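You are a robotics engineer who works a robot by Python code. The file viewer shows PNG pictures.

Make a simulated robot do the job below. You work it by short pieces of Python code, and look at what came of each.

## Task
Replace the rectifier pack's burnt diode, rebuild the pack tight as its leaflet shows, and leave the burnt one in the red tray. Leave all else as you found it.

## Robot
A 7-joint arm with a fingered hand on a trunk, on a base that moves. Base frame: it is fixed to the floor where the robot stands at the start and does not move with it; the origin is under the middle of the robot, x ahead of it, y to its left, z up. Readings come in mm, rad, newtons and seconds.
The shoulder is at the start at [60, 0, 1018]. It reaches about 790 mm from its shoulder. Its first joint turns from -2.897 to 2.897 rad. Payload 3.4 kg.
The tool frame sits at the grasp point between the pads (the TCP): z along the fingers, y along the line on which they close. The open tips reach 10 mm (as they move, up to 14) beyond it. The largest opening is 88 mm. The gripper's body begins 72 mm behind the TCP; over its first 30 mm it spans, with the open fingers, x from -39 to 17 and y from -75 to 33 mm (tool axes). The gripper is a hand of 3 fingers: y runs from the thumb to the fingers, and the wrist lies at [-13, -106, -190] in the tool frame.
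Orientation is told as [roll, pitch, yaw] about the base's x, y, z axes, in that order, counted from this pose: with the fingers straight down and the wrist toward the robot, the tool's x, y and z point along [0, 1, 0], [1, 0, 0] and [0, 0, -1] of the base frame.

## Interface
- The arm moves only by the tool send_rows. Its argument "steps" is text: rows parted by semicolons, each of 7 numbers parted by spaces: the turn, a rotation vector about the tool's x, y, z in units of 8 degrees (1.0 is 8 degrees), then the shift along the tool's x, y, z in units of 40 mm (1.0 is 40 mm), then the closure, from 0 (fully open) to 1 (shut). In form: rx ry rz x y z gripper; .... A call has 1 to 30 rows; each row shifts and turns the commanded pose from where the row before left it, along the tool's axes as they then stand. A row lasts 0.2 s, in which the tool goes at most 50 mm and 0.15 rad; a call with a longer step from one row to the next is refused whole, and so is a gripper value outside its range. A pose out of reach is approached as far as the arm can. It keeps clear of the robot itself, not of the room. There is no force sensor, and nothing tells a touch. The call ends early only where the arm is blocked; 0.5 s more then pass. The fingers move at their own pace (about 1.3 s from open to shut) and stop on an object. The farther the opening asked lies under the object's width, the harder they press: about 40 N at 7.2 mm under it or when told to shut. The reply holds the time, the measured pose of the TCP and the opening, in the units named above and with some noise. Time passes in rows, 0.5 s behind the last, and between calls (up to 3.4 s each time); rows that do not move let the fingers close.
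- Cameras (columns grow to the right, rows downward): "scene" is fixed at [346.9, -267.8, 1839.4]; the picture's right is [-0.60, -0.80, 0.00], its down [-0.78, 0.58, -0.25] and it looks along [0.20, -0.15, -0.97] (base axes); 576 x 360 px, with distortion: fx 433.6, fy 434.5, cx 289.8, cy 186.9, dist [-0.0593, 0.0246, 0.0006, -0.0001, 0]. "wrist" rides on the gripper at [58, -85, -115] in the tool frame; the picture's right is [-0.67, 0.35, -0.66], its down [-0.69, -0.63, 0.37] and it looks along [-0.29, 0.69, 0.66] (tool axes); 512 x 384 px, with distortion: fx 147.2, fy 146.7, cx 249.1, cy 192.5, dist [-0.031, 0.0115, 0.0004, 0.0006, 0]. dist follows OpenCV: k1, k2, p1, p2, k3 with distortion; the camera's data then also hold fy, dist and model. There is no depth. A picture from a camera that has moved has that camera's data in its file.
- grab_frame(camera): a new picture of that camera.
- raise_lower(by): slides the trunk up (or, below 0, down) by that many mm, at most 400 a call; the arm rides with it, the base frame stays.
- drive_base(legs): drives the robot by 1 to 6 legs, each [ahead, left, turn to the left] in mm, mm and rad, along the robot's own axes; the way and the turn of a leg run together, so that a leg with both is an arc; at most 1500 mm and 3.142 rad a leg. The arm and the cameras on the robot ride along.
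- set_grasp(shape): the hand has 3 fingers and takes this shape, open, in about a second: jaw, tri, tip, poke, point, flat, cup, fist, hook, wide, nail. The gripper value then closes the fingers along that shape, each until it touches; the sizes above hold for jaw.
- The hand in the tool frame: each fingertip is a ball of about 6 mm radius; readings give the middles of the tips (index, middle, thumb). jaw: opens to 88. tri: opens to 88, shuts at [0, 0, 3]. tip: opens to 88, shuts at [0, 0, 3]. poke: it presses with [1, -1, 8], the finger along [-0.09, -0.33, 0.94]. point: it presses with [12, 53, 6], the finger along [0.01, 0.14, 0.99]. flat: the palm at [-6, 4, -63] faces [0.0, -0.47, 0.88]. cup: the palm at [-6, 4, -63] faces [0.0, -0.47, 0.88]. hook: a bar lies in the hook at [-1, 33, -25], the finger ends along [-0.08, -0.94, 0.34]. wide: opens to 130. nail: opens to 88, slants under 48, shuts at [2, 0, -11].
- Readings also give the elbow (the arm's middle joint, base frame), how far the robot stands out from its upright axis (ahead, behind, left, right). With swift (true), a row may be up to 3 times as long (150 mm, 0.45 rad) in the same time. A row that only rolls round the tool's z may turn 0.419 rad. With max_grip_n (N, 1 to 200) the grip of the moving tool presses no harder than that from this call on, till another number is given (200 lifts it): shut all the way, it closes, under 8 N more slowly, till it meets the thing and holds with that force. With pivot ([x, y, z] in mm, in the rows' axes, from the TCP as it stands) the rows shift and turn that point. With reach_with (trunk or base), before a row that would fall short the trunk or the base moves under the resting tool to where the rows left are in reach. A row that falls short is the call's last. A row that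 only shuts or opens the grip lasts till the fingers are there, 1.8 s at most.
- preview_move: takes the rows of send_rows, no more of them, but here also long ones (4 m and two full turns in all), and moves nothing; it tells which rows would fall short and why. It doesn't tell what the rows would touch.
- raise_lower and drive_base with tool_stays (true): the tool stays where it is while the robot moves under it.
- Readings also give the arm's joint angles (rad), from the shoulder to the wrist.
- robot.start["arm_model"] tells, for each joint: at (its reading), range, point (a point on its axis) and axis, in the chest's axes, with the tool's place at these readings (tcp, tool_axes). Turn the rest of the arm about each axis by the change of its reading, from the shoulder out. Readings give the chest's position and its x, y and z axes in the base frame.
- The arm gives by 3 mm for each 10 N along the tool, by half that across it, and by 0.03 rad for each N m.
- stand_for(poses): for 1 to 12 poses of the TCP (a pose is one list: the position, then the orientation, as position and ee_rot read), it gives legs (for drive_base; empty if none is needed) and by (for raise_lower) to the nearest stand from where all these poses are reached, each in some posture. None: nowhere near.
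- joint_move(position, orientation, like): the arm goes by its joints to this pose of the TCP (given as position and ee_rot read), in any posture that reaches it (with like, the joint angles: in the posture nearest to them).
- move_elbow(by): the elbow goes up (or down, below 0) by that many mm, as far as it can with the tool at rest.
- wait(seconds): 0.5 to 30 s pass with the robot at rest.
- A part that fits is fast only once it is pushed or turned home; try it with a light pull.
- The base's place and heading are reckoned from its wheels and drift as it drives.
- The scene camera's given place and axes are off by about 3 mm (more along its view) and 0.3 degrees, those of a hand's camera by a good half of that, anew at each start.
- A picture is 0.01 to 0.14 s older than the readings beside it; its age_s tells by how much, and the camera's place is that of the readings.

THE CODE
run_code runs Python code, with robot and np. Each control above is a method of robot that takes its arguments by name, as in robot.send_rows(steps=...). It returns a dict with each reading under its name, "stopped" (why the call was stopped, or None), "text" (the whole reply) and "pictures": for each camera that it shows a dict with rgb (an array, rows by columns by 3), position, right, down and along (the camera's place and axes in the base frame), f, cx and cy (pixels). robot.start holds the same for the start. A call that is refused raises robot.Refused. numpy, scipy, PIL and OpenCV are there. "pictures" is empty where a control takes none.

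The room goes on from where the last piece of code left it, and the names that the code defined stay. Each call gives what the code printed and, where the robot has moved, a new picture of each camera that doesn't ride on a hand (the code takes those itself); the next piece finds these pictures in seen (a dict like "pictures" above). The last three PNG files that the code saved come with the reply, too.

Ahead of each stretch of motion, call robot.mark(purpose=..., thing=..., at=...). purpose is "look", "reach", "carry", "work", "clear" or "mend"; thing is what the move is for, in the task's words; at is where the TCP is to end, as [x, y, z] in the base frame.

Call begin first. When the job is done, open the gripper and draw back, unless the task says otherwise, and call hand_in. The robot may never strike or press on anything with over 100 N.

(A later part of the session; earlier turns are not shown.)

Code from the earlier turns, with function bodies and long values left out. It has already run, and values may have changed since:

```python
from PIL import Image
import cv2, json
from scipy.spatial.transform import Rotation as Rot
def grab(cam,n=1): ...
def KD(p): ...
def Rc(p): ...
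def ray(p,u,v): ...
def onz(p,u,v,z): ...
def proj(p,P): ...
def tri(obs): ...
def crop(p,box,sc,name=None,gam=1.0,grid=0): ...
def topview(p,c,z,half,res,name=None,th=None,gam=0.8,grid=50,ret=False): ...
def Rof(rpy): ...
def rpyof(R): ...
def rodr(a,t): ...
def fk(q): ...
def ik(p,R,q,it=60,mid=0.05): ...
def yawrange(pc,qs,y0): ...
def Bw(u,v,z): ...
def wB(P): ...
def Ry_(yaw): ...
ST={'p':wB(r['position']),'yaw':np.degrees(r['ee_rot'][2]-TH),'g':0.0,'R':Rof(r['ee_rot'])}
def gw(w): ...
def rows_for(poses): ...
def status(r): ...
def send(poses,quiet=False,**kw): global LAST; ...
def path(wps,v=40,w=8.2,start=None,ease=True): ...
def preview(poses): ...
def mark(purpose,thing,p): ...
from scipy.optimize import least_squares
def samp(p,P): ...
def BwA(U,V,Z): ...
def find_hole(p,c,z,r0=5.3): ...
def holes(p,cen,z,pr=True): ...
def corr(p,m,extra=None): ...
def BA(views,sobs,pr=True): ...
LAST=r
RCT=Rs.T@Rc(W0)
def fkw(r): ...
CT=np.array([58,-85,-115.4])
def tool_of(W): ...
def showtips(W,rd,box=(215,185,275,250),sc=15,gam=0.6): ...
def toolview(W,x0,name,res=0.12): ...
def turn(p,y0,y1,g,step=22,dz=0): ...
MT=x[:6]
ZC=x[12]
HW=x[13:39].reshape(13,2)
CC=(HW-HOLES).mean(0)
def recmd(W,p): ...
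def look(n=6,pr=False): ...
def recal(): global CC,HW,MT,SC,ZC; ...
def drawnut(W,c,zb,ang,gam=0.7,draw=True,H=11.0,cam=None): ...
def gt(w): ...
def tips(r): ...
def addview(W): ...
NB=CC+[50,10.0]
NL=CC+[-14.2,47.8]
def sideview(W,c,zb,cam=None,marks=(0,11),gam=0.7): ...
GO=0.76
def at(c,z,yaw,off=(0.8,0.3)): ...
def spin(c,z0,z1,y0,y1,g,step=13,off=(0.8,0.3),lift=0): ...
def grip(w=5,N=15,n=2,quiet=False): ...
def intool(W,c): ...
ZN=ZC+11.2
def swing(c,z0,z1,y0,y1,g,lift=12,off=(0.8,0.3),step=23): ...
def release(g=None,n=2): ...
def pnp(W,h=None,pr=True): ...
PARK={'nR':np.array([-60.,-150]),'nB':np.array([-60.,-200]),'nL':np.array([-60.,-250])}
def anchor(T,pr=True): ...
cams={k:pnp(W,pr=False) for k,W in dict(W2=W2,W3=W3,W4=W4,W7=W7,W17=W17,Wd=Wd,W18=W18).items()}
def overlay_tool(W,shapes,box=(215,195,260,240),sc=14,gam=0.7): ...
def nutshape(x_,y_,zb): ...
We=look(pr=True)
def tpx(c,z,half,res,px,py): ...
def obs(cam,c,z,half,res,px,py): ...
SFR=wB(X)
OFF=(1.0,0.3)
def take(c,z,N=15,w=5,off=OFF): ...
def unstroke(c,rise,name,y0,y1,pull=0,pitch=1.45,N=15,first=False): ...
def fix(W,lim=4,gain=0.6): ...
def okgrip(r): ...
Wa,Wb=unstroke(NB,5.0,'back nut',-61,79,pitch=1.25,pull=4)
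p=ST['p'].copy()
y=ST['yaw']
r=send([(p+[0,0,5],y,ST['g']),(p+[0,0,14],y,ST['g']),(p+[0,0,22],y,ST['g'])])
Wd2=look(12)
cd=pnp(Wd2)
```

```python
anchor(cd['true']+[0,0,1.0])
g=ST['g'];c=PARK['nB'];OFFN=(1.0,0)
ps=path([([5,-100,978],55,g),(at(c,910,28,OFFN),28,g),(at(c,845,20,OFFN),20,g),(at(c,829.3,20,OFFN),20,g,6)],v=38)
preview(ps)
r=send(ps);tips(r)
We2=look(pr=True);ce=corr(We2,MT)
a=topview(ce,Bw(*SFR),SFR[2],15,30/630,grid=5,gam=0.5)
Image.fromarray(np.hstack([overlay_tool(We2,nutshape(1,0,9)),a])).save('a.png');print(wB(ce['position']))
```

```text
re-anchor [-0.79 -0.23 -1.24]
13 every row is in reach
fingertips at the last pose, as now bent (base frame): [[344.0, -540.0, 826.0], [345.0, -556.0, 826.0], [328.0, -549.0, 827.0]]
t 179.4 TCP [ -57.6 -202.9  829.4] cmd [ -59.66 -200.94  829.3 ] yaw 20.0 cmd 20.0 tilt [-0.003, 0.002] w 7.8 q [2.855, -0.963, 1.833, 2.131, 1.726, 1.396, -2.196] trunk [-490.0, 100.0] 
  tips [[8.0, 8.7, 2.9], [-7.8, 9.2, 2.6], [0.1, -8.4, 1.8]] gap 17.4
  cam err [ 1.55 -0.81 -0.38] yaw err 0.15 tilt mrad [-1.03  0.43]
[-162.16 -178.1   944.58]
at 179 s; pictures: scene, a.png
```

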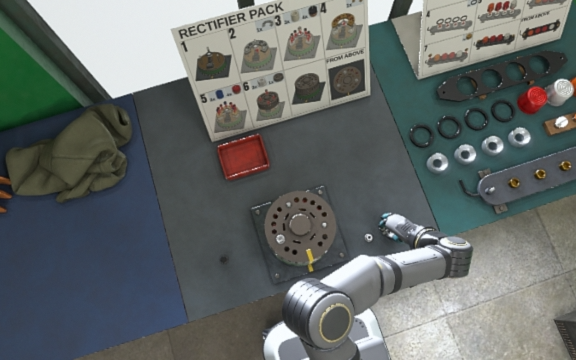

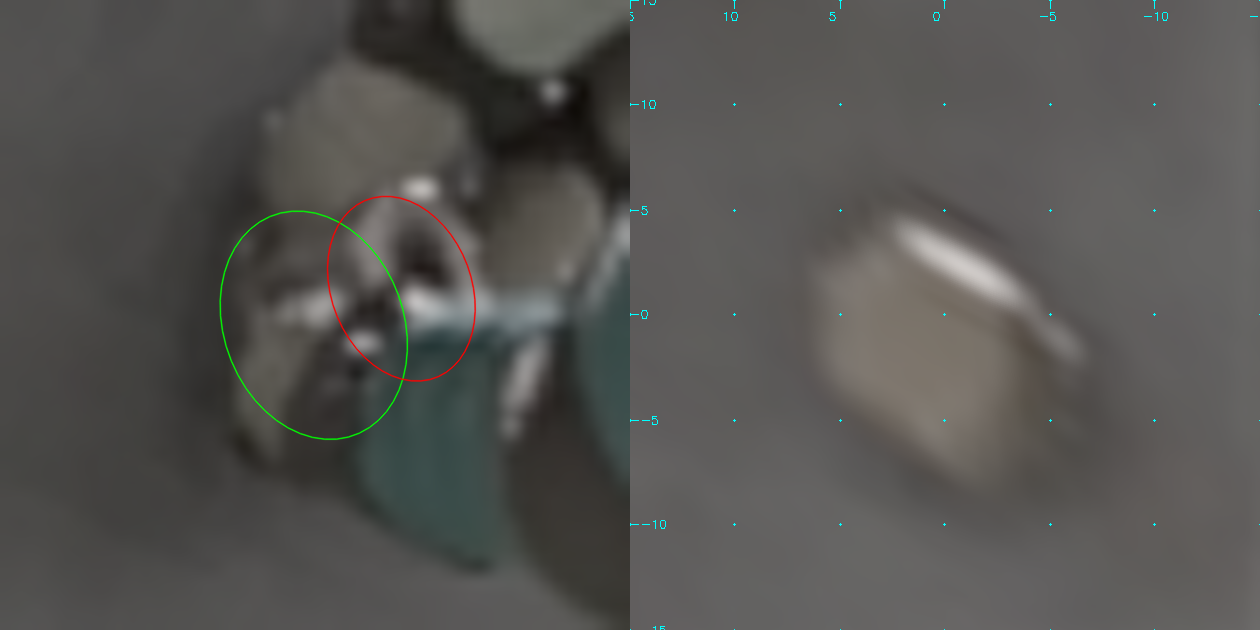

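```python
mark('clear','back nut',ST['p']+[0,0,30])
release(0.72)
p=ST['p'].copy()
r=send([(p+[0,0,6],20,0.72),(p+[0,0,22],20,0.72)],quiet=True)
Wg2=look(pr=True)
crop(Wg2,(165,165,275,255),9,'a.png',0.6,10)
mark('reach','left nut',at(NL,ZN,-141))
ps=path([([-55,-180,935],0,0.72),([-30,-85,988],-55,0.74),(at(NL,975,-141),-141,GO)],v=40)
preview(ps)
r=send(ps);Wh=look();ch=pnp(Wh)
anchor(ch['true']+[0,0,0.5])
for y0,y1 in((-141,159),(-151,169),(-141,139)):
    preview([(at(NL,ZN,y0),y0,GO)]+spin(NL,ZN,ZN+1.2,y0,y1,gt(5),step=13))
```

```text
cam err [ 1.57 -1.43 -0.07] yaw err 0.17 tilt mrad [-2.81  3.98]
21 every row is in reach
fingertips at the last pose, as now bent (base frame): [[446.0, -341.0, 970.0], [441.0, -327.0, 970.0], [480.0, -320.0, 971.0]]
t 186.8 TCP [-13.2   48.69 974.2 ] cmd [-12.46  49.27 975.  ] yaw -141.0 cmd -141.0 tilt [0.003, 0.0] w 19.4 q [2.075, -1.1, 1.614, 1.372, 0.529, 1.955, 2.035] trunk [-490.0, 100.0] 
  holes 11 true TCP [-12.73  49.72 974.87] vs cmd [-0.27  0.45 -0.13] raw [-0.3  -0.5  -0.73] rot [1.7  0.2  0.18] rms 0.14
  re-anchor [-0.27  0.45  0.37]
26 every row is in reach
fingertips at the last pose, as now bent (base frame): [[444.0, -323.0, 946.0], [454.0, -312.0, 946.0], [476.0, -340.0, 947.0]]
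27 every row is in reach
fingertips at the last pose, as now bent (base frame): [[444.0, -326.0, 943.0], [451.0, -313.0, 943.0], [478.0, -337.0, 944.0]]
24 every row is in reach
fingertips at the last pose, as now bent (base frame): [[447.0, -318.0, 946.0], [460.0, -310.0, 946.0], [472.0, -344.0, 947.0]]
at 187 s; pictures: scene, a.png
```

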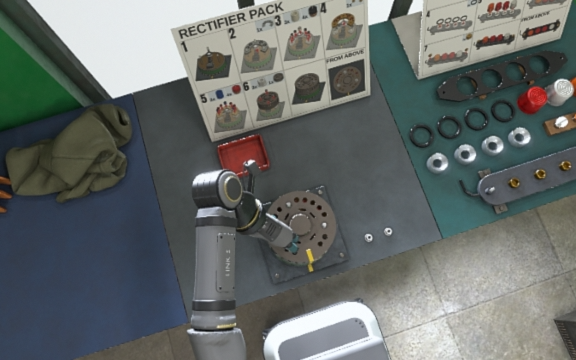

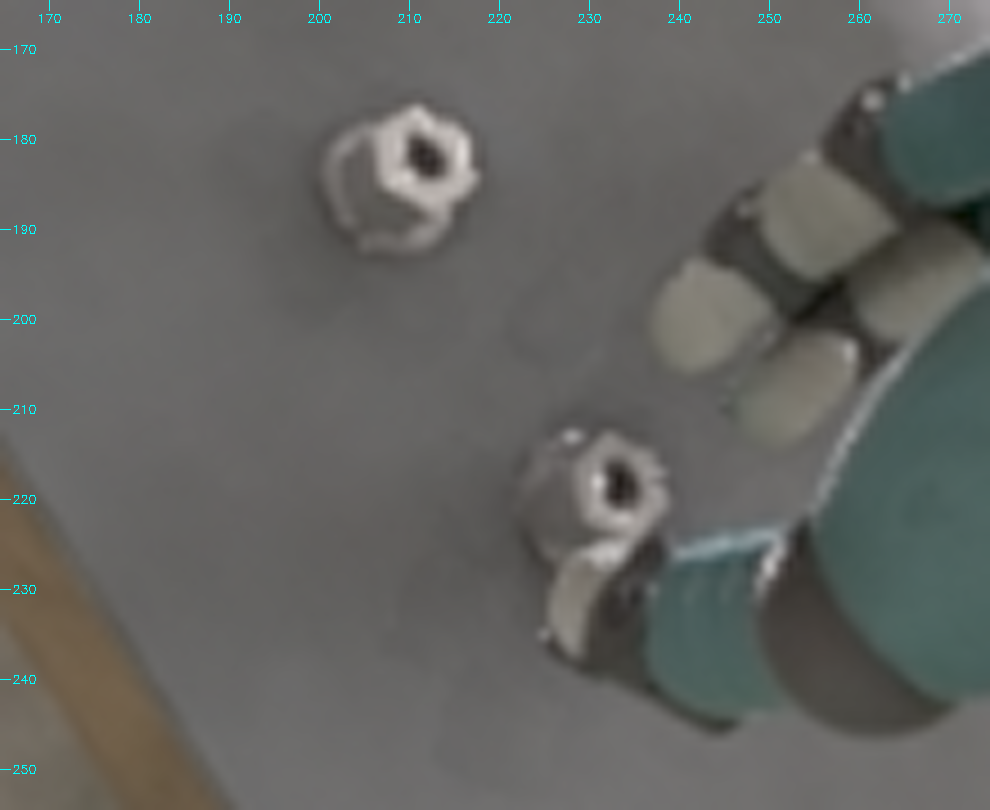

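```python
send(path([(at(NL,ZN,-141,OFF),-141,GO,9)]),quiet=True)
ims=[];rise=0
for k in range(4):
    Wa,Wb=unstroke(NL,rise,'left nut',-141,159,pitch=1.25,first=(k==0))
    ok=okgrip(LAST);release();rise+=1.04
    ims.append(sideview(Wa,NL,ZC))
    if not ok: print('grip odd');break
Wc=look();ims.append(sideview(Wc,NL,ZC))
Image.fromarray(np.hstack(ims)).save('a.png')
```

```text
off [ 0.7  -0.14 -0.21]
  tips [[6.8, 5.2, 3.5], [-8.0, 9.2, 3.2], [1.2, -7.0, 0.0]] gap 14.2
t 194.5 TCP [-11.08  48.68 949.2 ] cmd [-11.55  49.28 949.59] yaw 159.4 cmd 159.0 tilt [-0.005, -0.002] w 5.4 q [0.147, 0.607, 0.278, 1.33, 0.145, 1.801, -2.655] trunk [-490.0, 100.0] 
  tips [[6.8, 5.2, 3.5], [-7.0, 5.6, 3.3], [1.4, -10.2, 2.7]] gap 15.6
  part in tool x,y: 2.4 -0.6 dz -0.5
  off [-0.51 -0.1  -1.38]
  tips [[7.3, 8.8, 3.1], [-7.9, 10.2, 1.6], [0.9, -11.3, 1.6]] gap 20.8
t 207.3 TCP [-11.72  46.87 949.5 ] cmd [-11.55  49.28 950.63] yaw 159.4 cmd 159.0 tilt [0.005, -0.005] w 7.2 q [0.169, 0.613, 0.311, 1.328, 0.122, 1.803, -2.641] trunk [-490.0, 100.0] 
  tips [[7.2, 5.0, 2.9], [-8.0, 9.0, 2.1], [-2.3, -8.8, 2.3]] gap 15.8
  part in tool x,y: 0.5 -0.5 dz -1.1
  off [-0.04  1.26 -2.04]
  tips [[7.9, 8.7, 2.6], [-7.1, 9.9, 2.7], [0.6, -8.9, 1.3]] gap 18.2
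t 219.7 TCP [ -9.54  46.68 949.6 ] cmd [-11.55  49.28 951.67] yaw 159.3 cmd 159.0 tilt [-0.004, 0.003] w 7.8 q [0.113, 0.6, 0.223, 1.332, 0.161, 1.799, -2.674] trunk [-490.0, 100.0] 
  tips [[7.1, 9.0, 2.6], [-6.8, 8.8, 2.9], [-0.3, -8.7, 2.9]] gap 17.6
  part in tool x,y: 0.9 0.7 dz -2.2
  off [-0.67  0.77 -1.88]
  tips [[6.6, 8.6, 2.3], [-8.2, 10.0, 2.7], [0.4, -9.9, 1.8]] gap 19.2
t 232.3 TCP [-10.21  47.4  951.3 ] cmd [-11.55  49.28 952.71] yaw 159.7 cmd 159.0 tilt [-0.001, 0.003] w 5.7 q [0.11, 0.6, 0.222, 1.325, 0.161, 1.806, -2.676] trunk [-490.0, 100.0] 
  tips [[7.7, 7.6, 2.8], [-6.3, 10.0, 3.2], [-1.1, -8.8, 2.6]] gap 17.6
  part in tool x,y: 1.3 1.1 dz -1.5
at 234 s; pictures: scene, a.png
```

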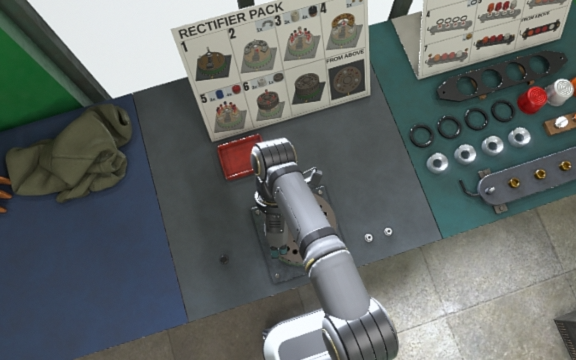

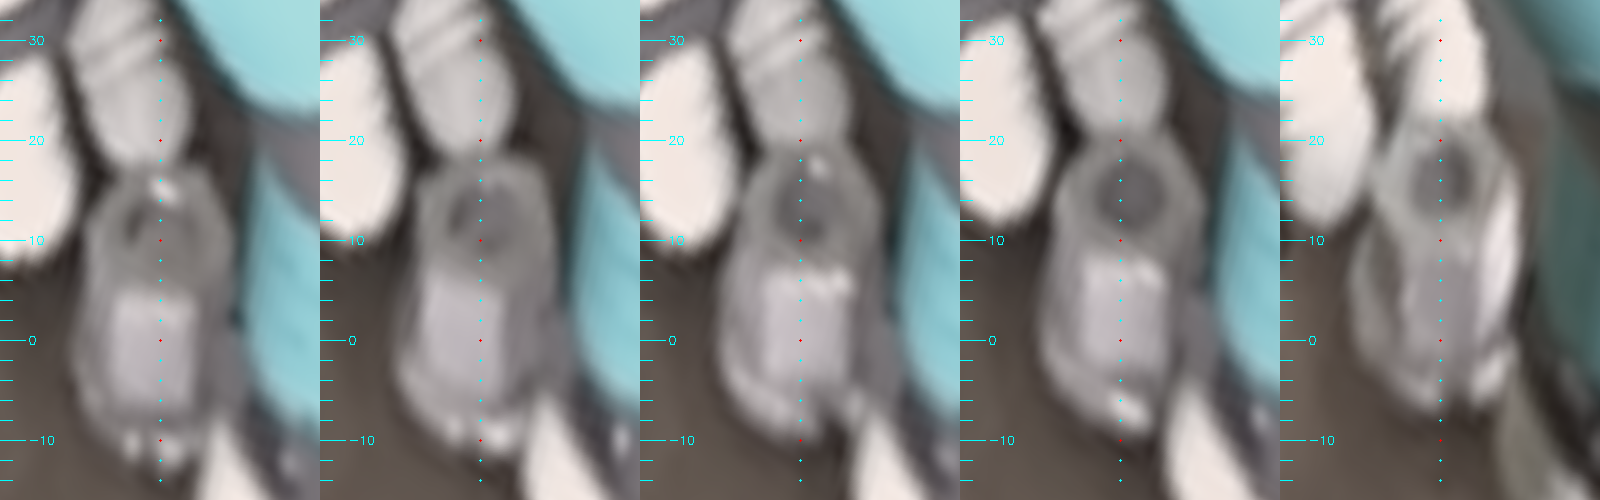

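```python
Wa,Wb=unstroke(NL,4.8,'left nut',-141,169,pitch=1.25,pull=3.5)
Image.fromarray(np.hstack([sideview(W,NL,ZC) for W in(Wa,Wb)])).save('a.png')
```

```text
off [ 0.72  0.26 -1.97]
  tips [[7.6, 7.5, 2.0], [-8.0, 9.0, 2.8], [-0.6, -9.0, 2.3]] gap 17.2
t 244.7 TCP [ -8.65  46.88 953.2 ] cmd [-11.71  49.38 957.92] yaw 169.6 cmd 169.0 tilt [0.001, -0.003] w 8.0 q [0.059, 0.616, 0.208, 1.292, 0.086, 1.861, -2.806] trunk [-490.0, 100.0] 
  tips [[6.9, 7.8, 3.1], [-7.5, 8.1, 2.9], [-2.3, -8.3, 1.8]] gap 16.2
  part in tool x,y: 0.6 1.3 dz -3.4
at 245 s; pictures: scene, a.png
```

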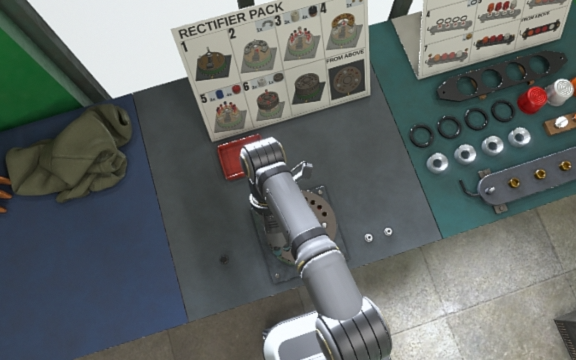

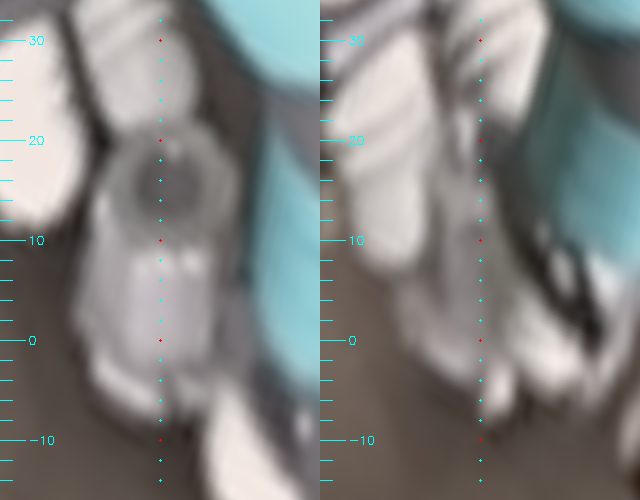

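```python
p=ST['p'].copy();y=ST['yaw']
mark('carry','left nut',[*PARK['nL'],831])
r=send([(p+[0,0,3],y,ST['g'])]);tips(r)
Wb2=look();cd=pnp(Wb2)
Image.fromarray(np.hstack([sideview(W,NL,ZC) for W in(Wb,Wb2)])).save('a.png')
```

```text
t 245.4 TCP [ -8.82  47.35 958.2 ] cmd [-11.71  49.38 960.92] yaw 169.6 cmd 169.0 tilt [0.001, -0.003] w 7.9 q [0.059, 0.613, 0.209, 1.285, 0.089, 1.871, -2.801] trunk [-490.0, 100.0] 
  tips [[7.3, 9.4, 2.2], [-7.4, 8.6, 2.9], [-0.9, -8.2, 1.9]] gap 17.2
  holes 13 true TCP [-11.47  49.94 958.44] vs cmd [ 0.23  0.56 -2.49] raw [ 1.64 -2.14 -3.03] rot [-0.02 -0.96 -2.27] rms 0.14
at 245 s; pictures: scene, a.png
```

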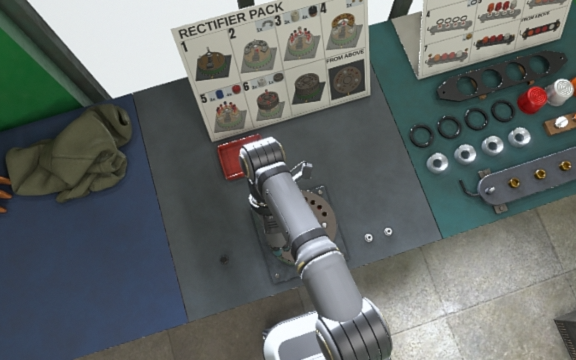

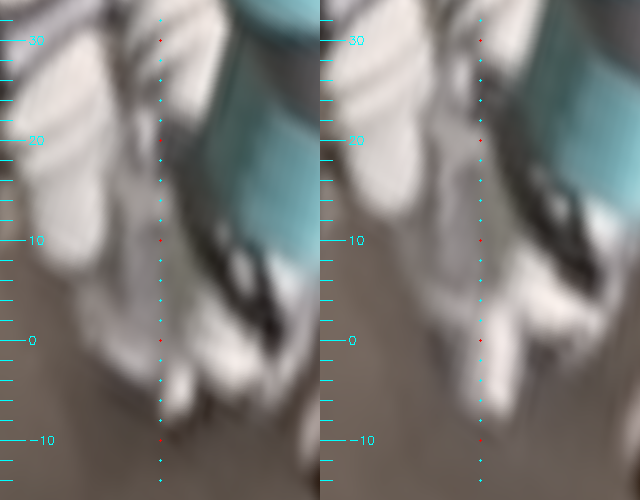

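```python
anchor(cd['true']+[0,0,1.0])
g=ST['g'];c=PARK['nL'];OFFN=(0.8,0);p=ST['p'].copy()
ps=[(p+[0,0,6],169,g)]+path([(p+[-2,-6,25],160,g,14),([-35,-110,980],100,g),(at(c,910,35,OFFN),35,g),(at(c,845,20,OFFN),20,g),(at(c,829.3,20,OFFN),20,g,6)],v=38,start=(p+[0,0,6],169,g))
preview(ps)
r=send(ps);tips(r)
We3=look(pr=True);ce=corr(We3,MT)
a=topview(ce,Bw(*SFR),SFR[2],15,30/630,grid=5,gam=0.5)
Image.fromarray(np.hstack([overlay_tool(We3,nutshape(1,0,9)),a])).save('a.png');print(wB(ce['position']))
```

```text
re-anchor [ 0.23  0.56 -1.49]
24 every row is in reach
fingertips at the last pose, as now bent (base frame): [[329.0, -590.0, 826.0], [330.0, -604.0, 826.0], [313.0, -599.0, 827.0]]
t 250.8 TCP [ -56.21 -254.27  830.4 ] cmd [ -59.73 -250.75  829.3 ] yaw 20.5 cmd 20.0 tilt [-0.001, -0.002] w 5.5 q [0.724, 0.494, -0.223, 1.943, 1.084, 0.836, -2.073] trunk [-490.0, 100.0] 
  tips [[7.5, 9.3, 3.2], [-7.1, 8.3, 3.9], [-0.6, -8.5, 2.0]] gap 17.3
  cam err [ 4.19 -3.09  1.22] yaw err 0.62 tilt mrad [ 1.86 -1.54]
[-162.5  -229.14  944.57]
at 251 s; pictures: scene, a.png
```

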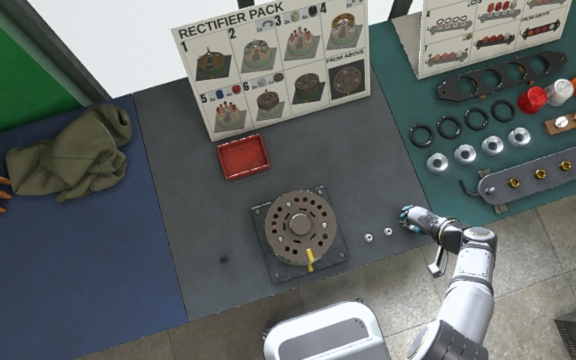

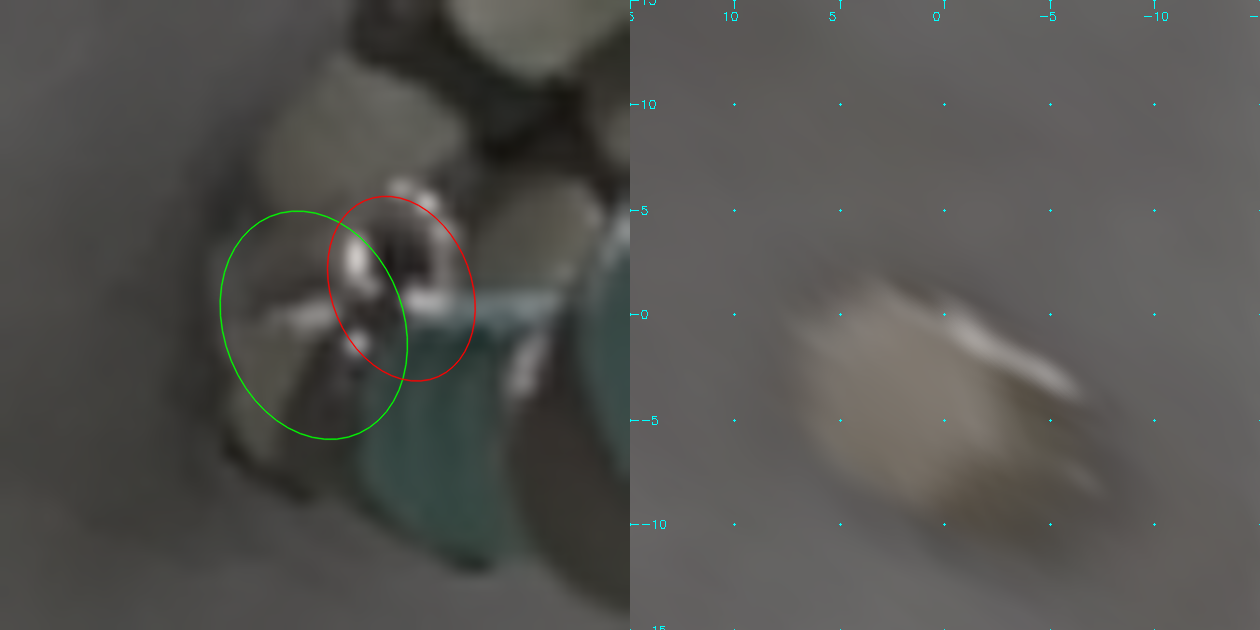

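```python
def anchorR(c,W,gain=1.0,pr=True):
    """take over the true orientation found by pnp"""
    Rt=Rc(c)@Rot.from_rotvec(MT[3:]/1000).as_matrix().T@RCT.T
    d=Rot.from_matrix(Rt@ST['R'].T).as_rotvec()
    if pr: print('  rot off mrad',d*1000)
    ST['R']=Rot.from_rotvec(d*gain).as_matrix()@ST['R']
mark('clear','left nut',ST['p']+[0,0,30])
release(0.72)
p=ST['p'].copy()
r=send([(p+[0,0,6],20,0.72),(p+[0,0,22],20,0.72)],quiet=True)
Wg3=look(pr=True)
crop(Wg3,(150,135,275,255),8,'a.png',0.6,10)
mark('reach','cover',[*CC,ZN])
ps=path([([-50,-215,935],10,0.65),([-25,-100,985],-20,0.45),([*CC,972],-45,gt(58))],v=40)
r=send(ps);tips(r);Wh=look();ch=pnp(Wh);anchor(ch['true']);anchorR(ch,Wh,0.8)
crop(Wh,(100,120,340,330),4,'b.png',0.7,10)
```

```text
cam err [ 3.42 -2.19  0.1 ] yaw err 0.68 tilt mrad [2.07 0.99]
t 256.6 TCP [  1.65  -1.2  972.8 ] cmd [  2.01   0.66 972.  ] yaw -44.3 cmd -45.0 tilt [-0.005, -0.004] w 62.6 q [0.843, -0.11, 1.011, 2.121, -0.625, 0.791, 1.347] trunk [-490.0, 100.0] 
  tips [[7.8, 36.4, 3.0], [-7.2, 37.6, 4.1], [-0.2, -38.4, 2.9]] gap 75.4
  holes 10 true TCP [  0.87   0.52 973.01] vs cmd [-1.14 -0.14  1.01] raw [ 0.25 -1.11 -0.72] rot [-0.95 -0.42 -2.78] rms 0.13
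  re-anchor [-1.14 -0.14  1.01]
  rot off mrad [-4.45  1.39 10.75]
at 257 s; pictures: scene, a.png, b.png
```

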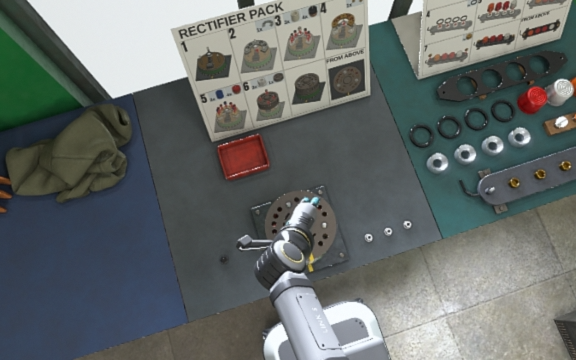

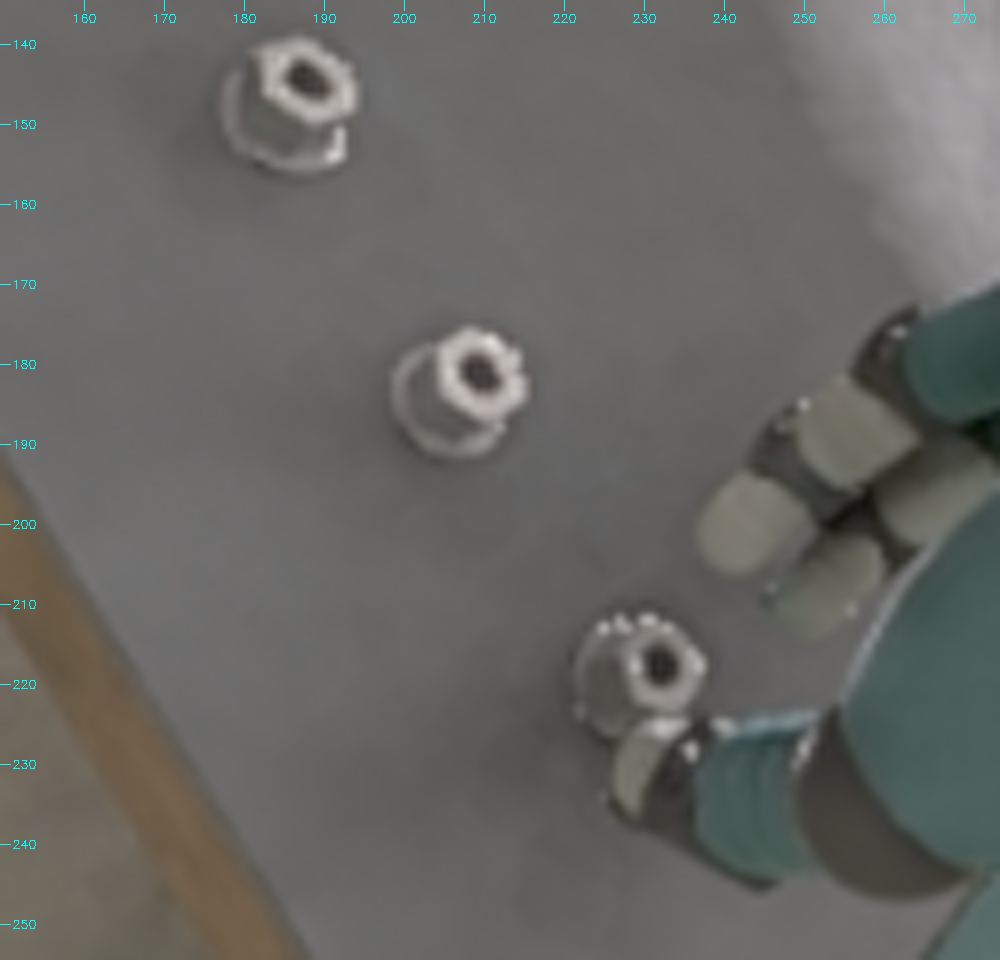

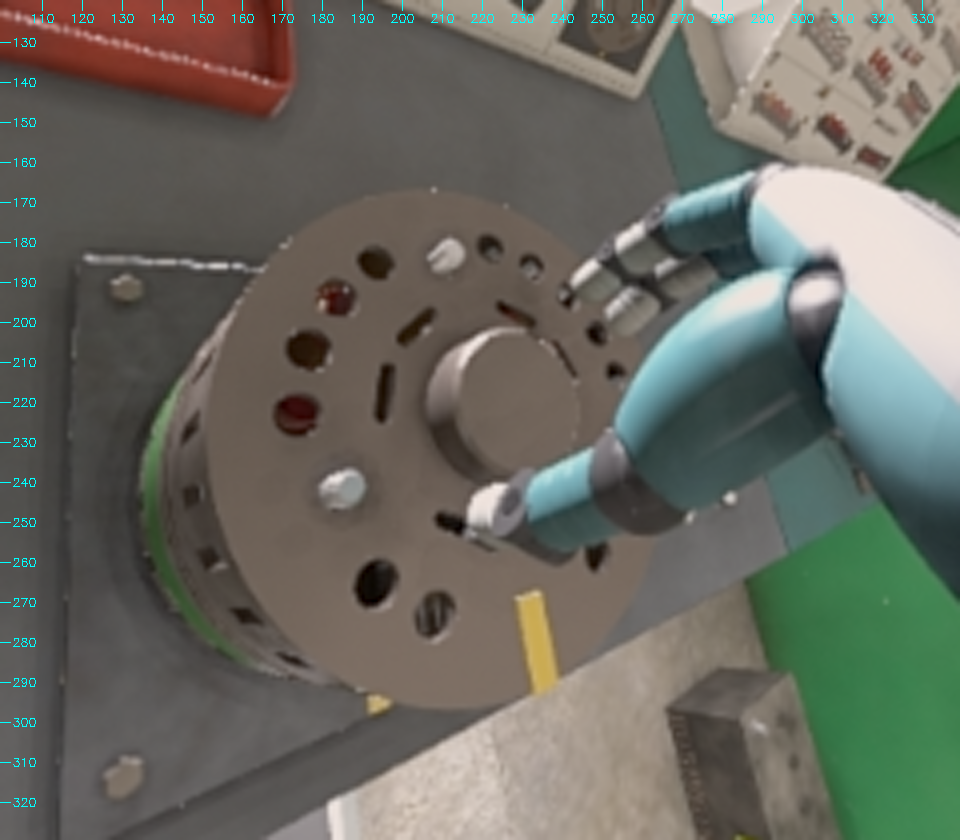

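```python
PC=np.array([2.8,0.7])
g=ST['g'];p=np.r_[PC,ZN]
r=send(path([(p,-45,g,9)]));Wk=look();ck=pnp(Wk)
mark('carry','cover',[170,-195,900])
r=send([(p,-45,gt(36))]*2,max_grip_n=25);tips(r)
Wk1=look();ck1=pnp(Wk1)
r=send([(p+[0,0,3],-45,gt(36)),(p+[0,0,8],-45,gt(36)),(p+[0,0,13],-45,gt(36))]);tips(r)
Wk2=look();ck2=pnp(Wk2)
Image.fromarray(np.hstack([crop(W,(90,130,310,350),3,None,0.7,20) for W in(Wk1,Wk2)])).save('a.png')
```

```text
t 257.7 TCP [  4.85  -2.2  948.5 ] cmd [  2.8    0.7  948.54] yaw -44.9 cmd -45.0 tilt [0.003, -0.002] w 62.6 q [0.852, -0.016, 1.049, 2.154, -0.784, 0.771, 1.51] trunk [-490.0, 100.0] 
  holes 8 true TCP [  3.56   0.03 948.32] vs cmd [ 0.76 -0.67 -0.22] raw [ 1.51 -3.38 -0.18] rot [-0.77  0.1  -1.44] rms 0.12
t 259.3 TCP [  4.22  -1.89 948.3 ] cmd [  2.8    0.7  948.54] yaw -45.0 cmd -45.0 tilt [0.003, -0.001] w 38.4 q [0.852, -0.016, 1.049, 2.155, -0.78, 0.771, 1.506] trunk [-490.0, 100.0] 
  tips [[8.3, 25.3, 3.2], [-7.8, 24.7, 3.3], [-0.5, -26.9, 3.0]] gap 51.9
  holes 9 true TCP [  2.95   0.48 948.16] vs cmd [ 0.15 -0.22 -0.39] raw [ 0.89 -3.07 -0.34] rot [-0.42 -0.18 -0.8 ] rms 0.13
t 260.5 TCP [  5.7   -1.91 960.4 ] cmd [  2.8    0.7  961.54] yaw -44.9 cmd -45.0 tilt [0.003, -0.001] w 34.6 q [0.848, -0.058, 1.031, 2.133, -0.703, 0.782, 1.431] trunk [-490.0, 100.0] 
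  tips [[7.3, 22.9, 3.8], [-8.3, 23.0, 2.5], [0.0, -22.1, 2.7]] gap 45.0
  holes 9 true TCP [  3.24   0.15 960.92] vs cmd [ 0.44 -0.55 -0.63] raw [ 2.98 -0.5  -0.98] rot [-0.46  1.23 -0.95] rms 0.1
at 261 s; pictures: scene, a.png
```

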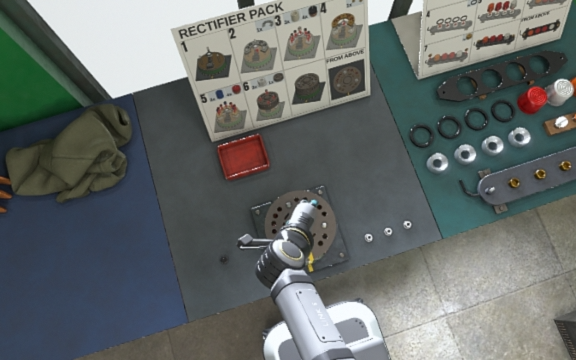

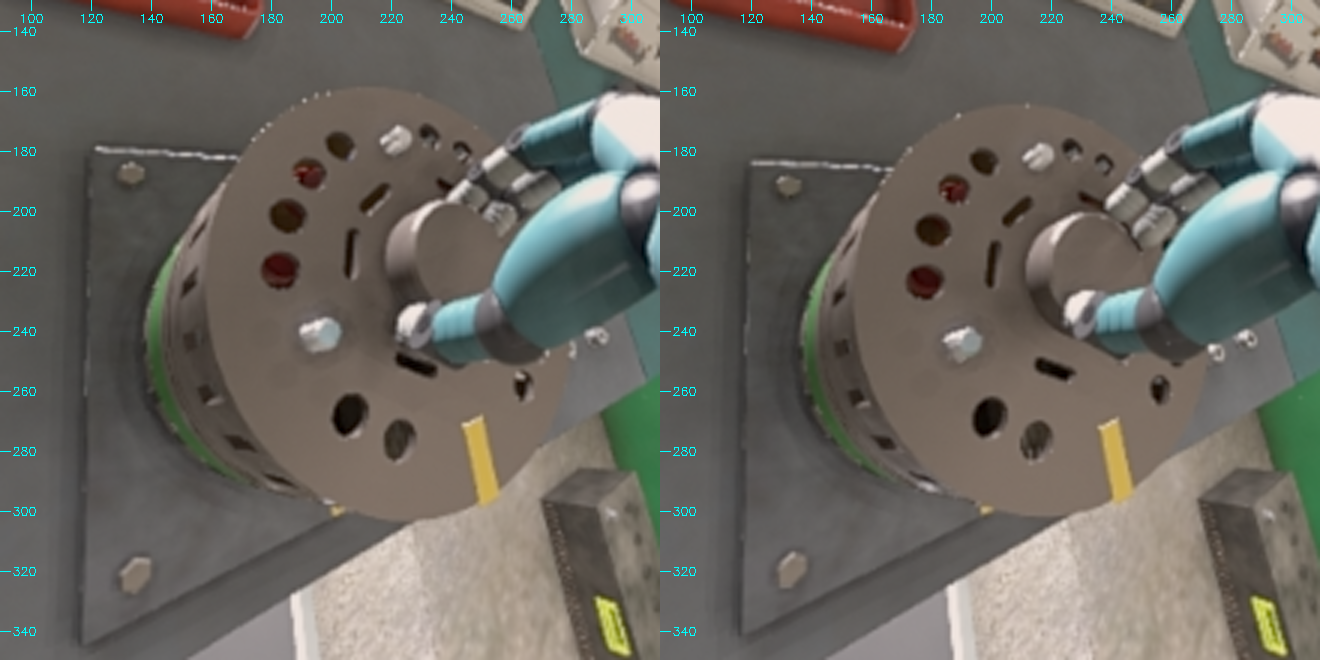

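```python
mark('mend','cover',[*PC,ZN-1])
p=np.r_[PC,ZN-1.0];q=ST['p'].copy()
r=send([(q,-45,gt(52)),(q-[0,0,4],-45,gt(52)),(q-[0,0,10],-45,gt(52)),(p,-45,gt(52))]);tips(r)
r=send([(p,-45,gt(22))]*4,max_grip_n=40);tips(r)
Wk1=look();ck1=pnp(Wk1)
r=send([(p+[0,0,1.5],-45,gt(22)),(p+[0,0,3],-45,gt(22)),(p+[0,0,5],-45,gt(22))]);tips(r)
Wk2=look();ck2=pnp(Wk2)
Image.fromarray(np.hstack([crop(W,(160,160,290,290),5,None,0.7,20) for W in(Wk1,Wk2)])).save('a.png')
```

```text
t 262.1 TCP [  5.61  -1.63 948.2 ] cmd [  2.8    0.7  947.54] yaw -44.9 cmd -45.0 tilt [0.003, -0.002] w 58.2 q [0.845, -0.012, 1.045, 2.154, -0.785, 0.773, 1.513] trunk [-490.0, 100.0] 
  tips [[6.8, 32.8, 4.3], [-8.2, 32.8, 3.5], [0.1, -35.4, 3.1]] gap 68.2
t 263.7 TCP [  4.65  -3.76 946.7 ] cmd [  2.8    0.7  947.54] yaw -45.1 cmd -45.0 tilt [-0.001, -0.003] w 23.4 q [0.843, -0.009, 1.045, 2.154, -0.796, 0.782, 1.525] trunk [-490.0, 100.0] 
  tips [[6.9, 18.6, 2.7], [-9.4, 19.3, 3.3], [-2.1, -24.1, 2.6]] gap 43.1
  holes 9 true TCP [  2.9   -1.76 948.03] vs cmd [ 0.1  -2.46  0.49] raw [ 1.26 -4.12  0.32] rot [-0.17  0.41 -7.4 ] rms 0.13
t 264.8 TCP [  4.74  -3.09 949.5 ] cmd [  2.8    0.7  952.54] yaw -45.2 cmd -45.0 tilt [-0.002, 0.004] w 25.6 q [0.845, -0.019, 1.04, 2.15, -0.768, 0.78, 1.496] trunk [-490.0, 100.0] 
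  tips [[7.1, 19.1, 3.9], [-8.1, 16.3, 4.4], [-1.0, -25.4, 3.8]] gap 43.1
  holes 9 true TCP [  2.53  -2.92 948.56] vs cmd [-0.27 -3.62 -3.99] raw [ 1.16 -3.23 -1.89] rot [-0.54 -0.71 -8.29] rms 0.14
at 265 s; pictures: scene, a.png
```

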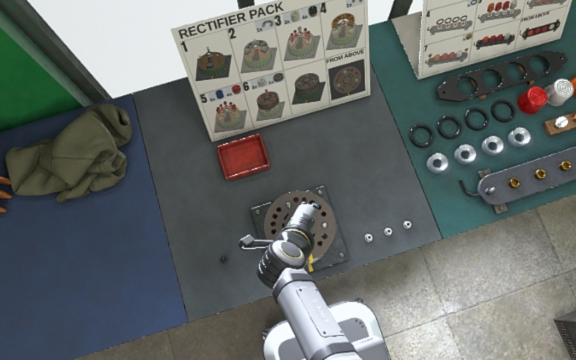

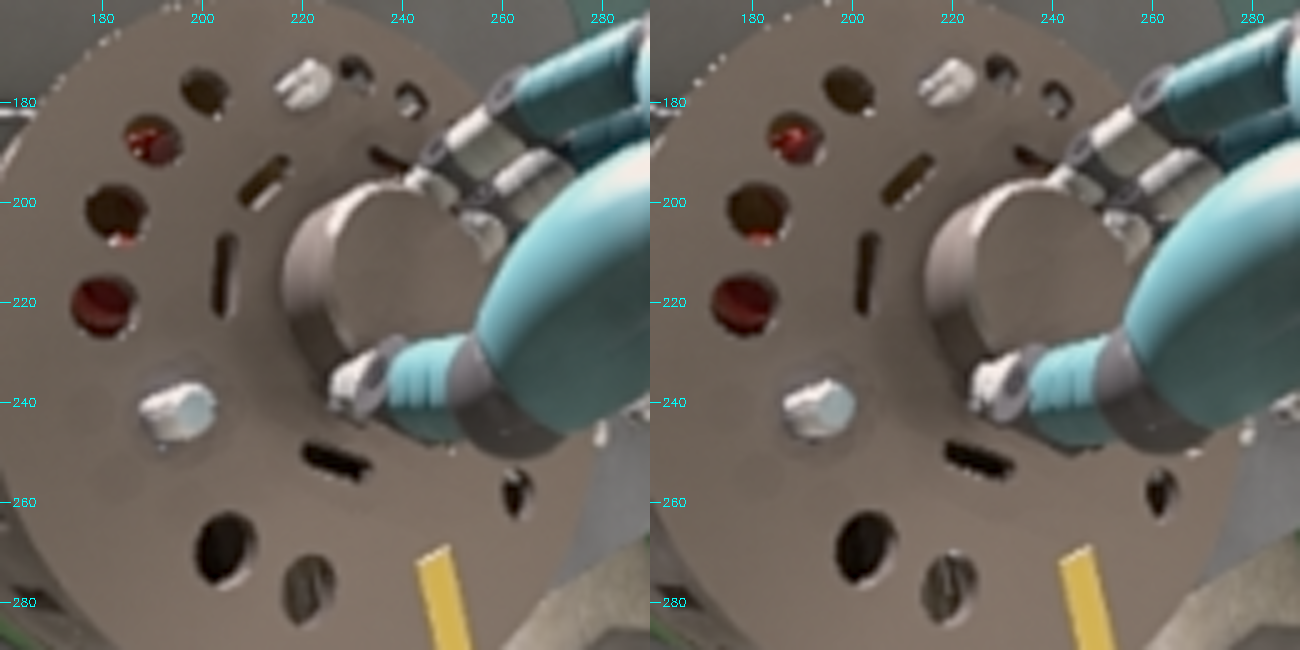

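```python
mark('carry','cover',[170,-195,900])
q=ST['p'].copy()
r=send([(q+[0,0,d],-45,gt(22)) for d in(2,5,9,14)]);tips(r)
Wk3=look();ck3=pnp(Wk3)
Image.fromarray(np.hstack([crop(W,(90,130,310,350),3,None,0.7,20) for W in(Wk1,Wk3)])).save('a.png')
```

```text
t 266.2 TCP [  5.08   0.2  964.1 ] cmd [  2.8    0.7  966.54] yaw -45.0 cmd -45.0 tilt [0.002, 0.001] w 25.4 q [0.84, -0.066, 1.021, 2.124, -0.684, 0.791, 1.414] trunk [-490.0, 100.0] 
  tips [[8.8, 19.9, 4.5], [-8.1, 16.3, 4.4], [-1.0, -25.4, 3.8]] gap 43.5
no holes
at 266 s; pictures: scene, a.png
```

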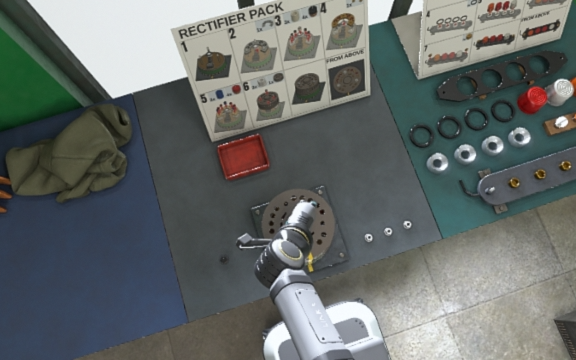

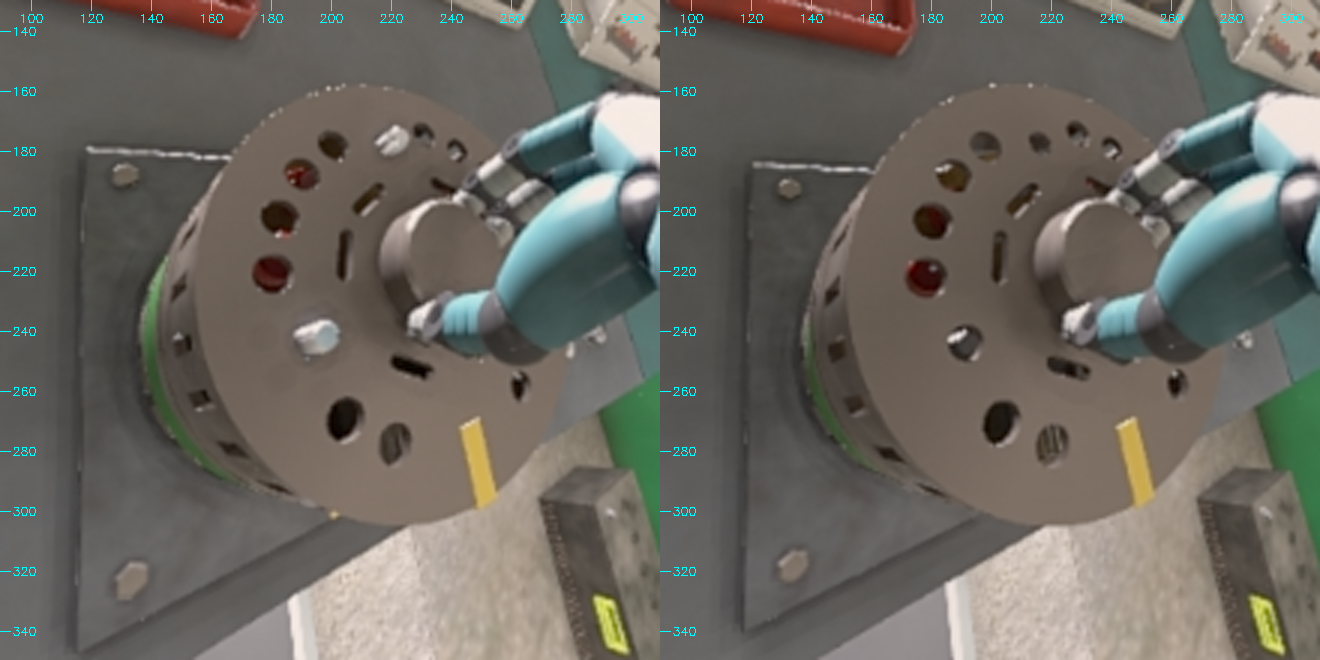

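```python
ce=corr(We,MT)
def cylview(cam,c,R,a0,a1,z0,z1,res=0.2,gam=0.6):
    an=np.radians(np.arange(a0,a1,np.degrees(res/R)));z=np.arange(z1,z0,-res);A_,Z=np.meshgrid(an,z)
    uv=proj(cam,BwA(c[0]+R*np.cos(A_),c[1]+R*np.sin(A_),Z)).astype(np.float32)
    a=cv2.remap(cam['rgb'].astype(np.float32),uv[...,0],uv[...,1],cv2.INTER_CUBIC);a=(255*(np.clip(a,0,255)/255)**gam).astype(np.uint8).copy()
    for k in range(int(z0),int(z1),5):
        Y=int((z1-k)/res);cv2.line(a,(0,Y),(10,Y),(0,255,255),1)
        if k%10==0: cv2.putText(a,str(k),(12,Y+4),0,0.4,(0,255,255),1)
    return a
ce2=dict(ce);ce2['position']=ce['position']+[0,0,2.6]
Image.fromarray(np.hstack([cylview(ce2,PC,75,170,250,820,950),cylview(cams['W17'],PC,75,250,330,820,950)])).save('a.png')
q=ST['p'].copy()
r=send(path([([*PC,1040],-45,gt(22),18)]));tips(r)
Wk4=look();crop(Wk4,(60,110,340,384),4,'b.png',0.7,20)
```

```text
t 268.0 TCP [   5.35   -1.19 1038.7 ] cmd [   2.8    0.7 1040. ] yaw -44.9 cmd -45.0 tilt [0.004, 0.0] w 25.4 q [0.78, -0.197, 0.888, 1.963, -0.435, 0.935, 1.119] trunk [-490.0, 100.0] 
  tips [[8.2, 18.7, 4.0], [-8.1, 16.3, 4.4], [-1.4, -26.3, 3.1]] gap 43.8
at 268 s; pictures: scene, a.png, b.png
```

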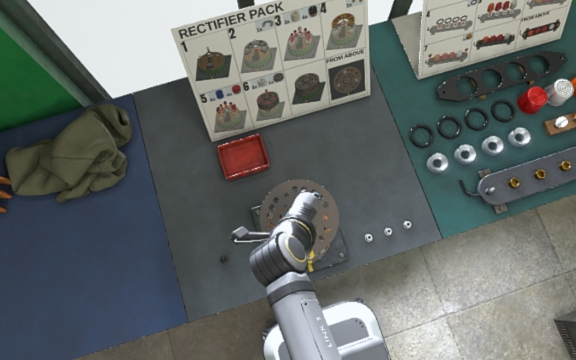

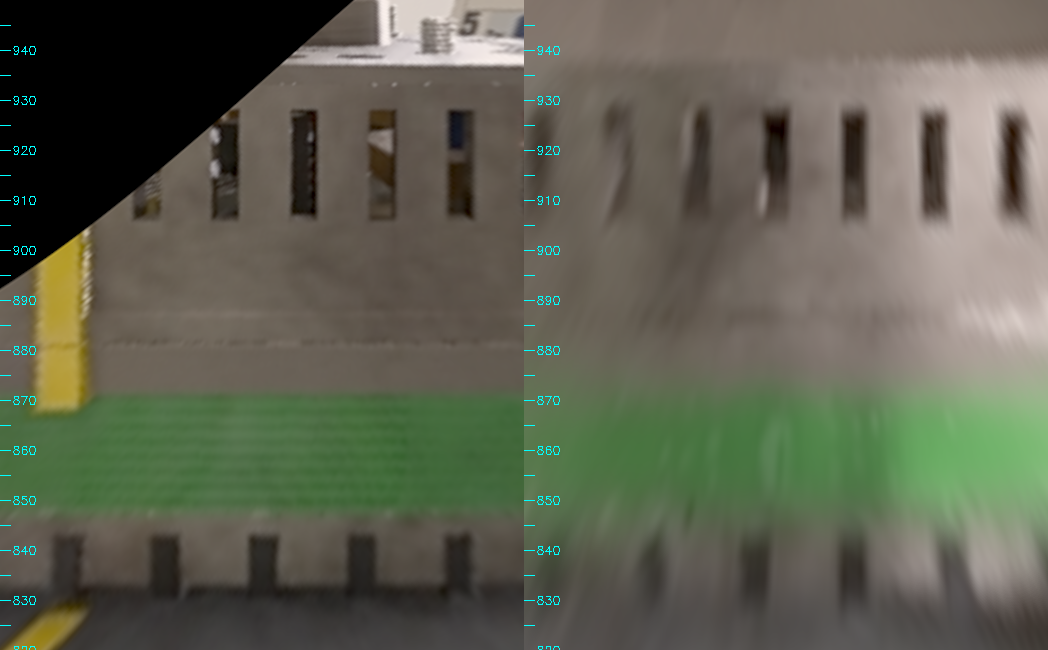

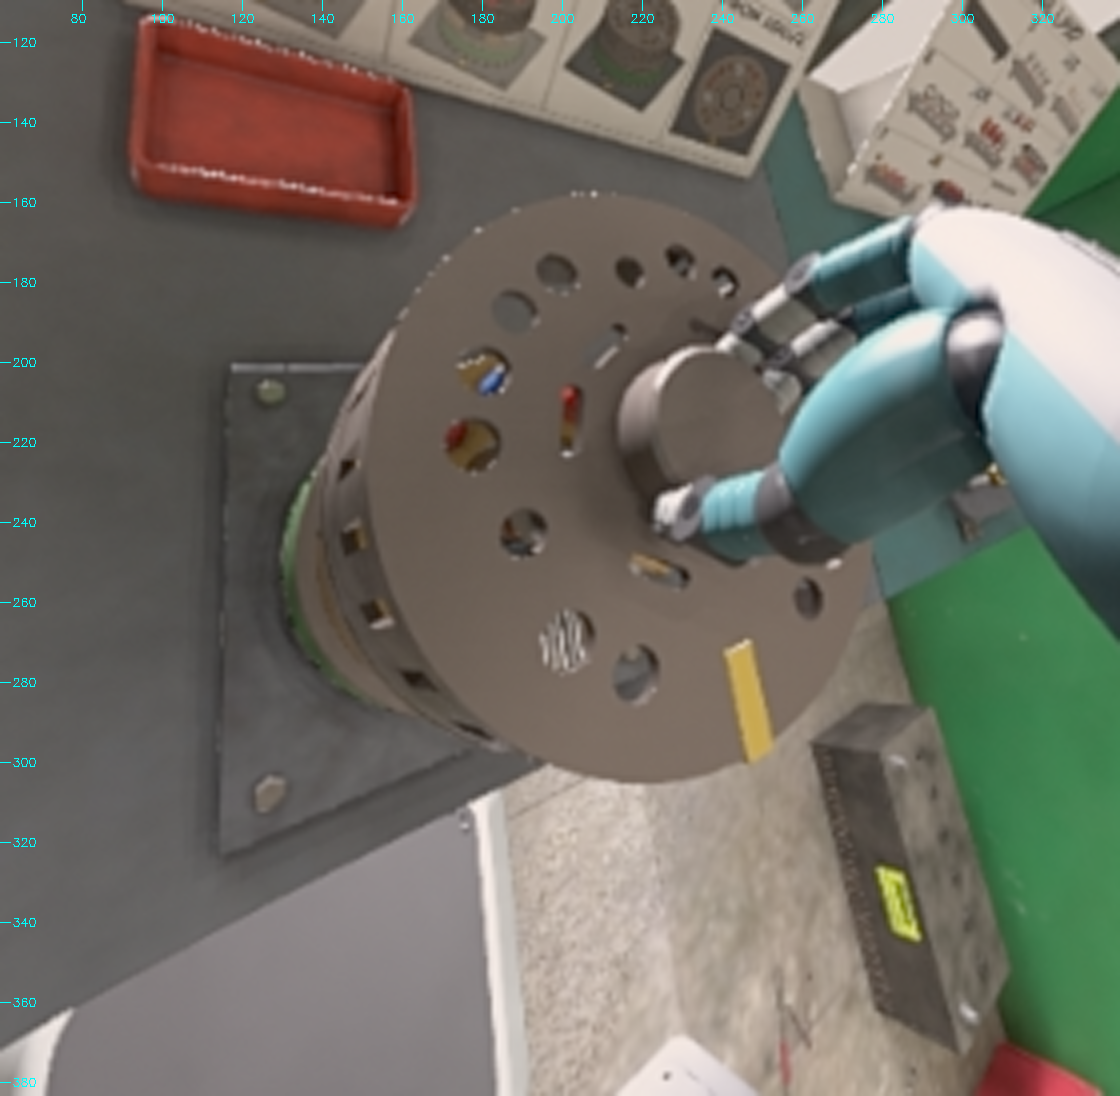

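```python
def camat(W,T,R):
    """the (corrected) wrist camera for the tool at bench place T with orientation R"""
    Rn=R@RCT;q=dict(W);q.update(position=Bw(*T)+R@CT,right=Rn[:,0],down=Rn[:,1],along=Rn[:,2]);return corr(q,MT)
def coverfit(W,T0,R0,pr=True):
    """tool pose as it would be with the cover at home"""
    e=np.zeros(6)
    mk=lambda e:camat(W,T0+e[:3],Rot.from_rotvec(e[3:]/1000).as_matrix()@R0)
    for it in range(3):
        h=holes(mk(e),CC,ZC,False);k=list(h)
        if len(k)<3: print('few holes');return None
        P=BwA(HW[k,0],HW[k,1],ZC);uv=np.array([h[i][3] for i in k])
        f=least_squares(lambda e:np.r_[((proj(mk(e),P)-uv)/0.2).ravel(),e[:3]/5,e[3:]/20],e,loss='soft_l1',f_scale=2);e=f.x
    R=Rot.from_rotvec(e[3:]/1000).as_matrix()@R0
    if pr: print('  cover fit',len(k),T0+e[:3],'rot',e[3:],'rms %.2f'%(np.std(f.fun[:-6])*.2))
    return T0+e[:3],R
for W in(Wk,Wk1,Wk2,Wk3,Wk4): coverfit(W,np.array([2.5,-2.9,948.6]) if W is not Wk else np.array([3.5,0,948.3]),Ry_(-45))
PARK['cover']=np.array([170.,-195]);c=PARK['cover'];g=gt(22)
ps=path([([110,-130,1035],-45,g),([*c,965],-45,g),([*c,902],-45,g),([*c,887.3],-45,g,6)],v=35)
preview(ps)
r=send(ps);tips(r)
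Wk5=look(pr=True);coverfit(Wk5,np.array([2.5,-2.9,948.6]),Ry_(-45))
crop(Wk5,(0,60,340,384),3,'b.png',0.7,20)
```

```text
cover fit 8 [  3.57   0.03 948.34] rot [-5.45 -1.79 -1.01] rms 0.09
  cover fit 9 [  2.91  -1.74 948.05] rot [ -3.94   3.46 -15.8 ] rms 0.09
  cover fit 9 [  2.49  -2.93 948.53] rot [  1.63   3.38 -13.57] rms 0.11
  cover fit 9 [  2.55  -3.36 948.6 ] rot [ -4.33   4.55 -34.36] rms 0.14
  cover fit 8 [  3.    -3.63 948.64] rot [-1.5  -0.26 -5.46] rms 0.10
14 every row is in reach
fingertips at the last pose, as now bent (base frame): [[570.0, -631.0, 881.0], [556.0, -637.0, 881.0], [543.0, -596.0, 882.0]]
t 271.0 TCP [ 172.91 -197.45  884.8 ] cmd [ 170.  -195.   887.3] yaw -44.9 cmd -45.0 tilt [0.004, 0.001] w 25.4 q [0.679, 0.819, 0.628, 1.326, -1.141, 0.775, 1.178] trunk [-490.0, 100.0] 
  tips [[7.8, 18.8, 4.2], [-8.1, 16.3, 4.4], [-1.3, -25.0, 3.2]] gap 42.5
  cam err [ 4.31 -1.88 -1.52] yaw err 0.14 tilt mrad [4.74 1.71]
  cover fit 9 [  2.6   -3.95 948.44] rot [ 2.47 -0.21 -7.97] rms 0.06
at 271 s; pictures: scene, b.png
```

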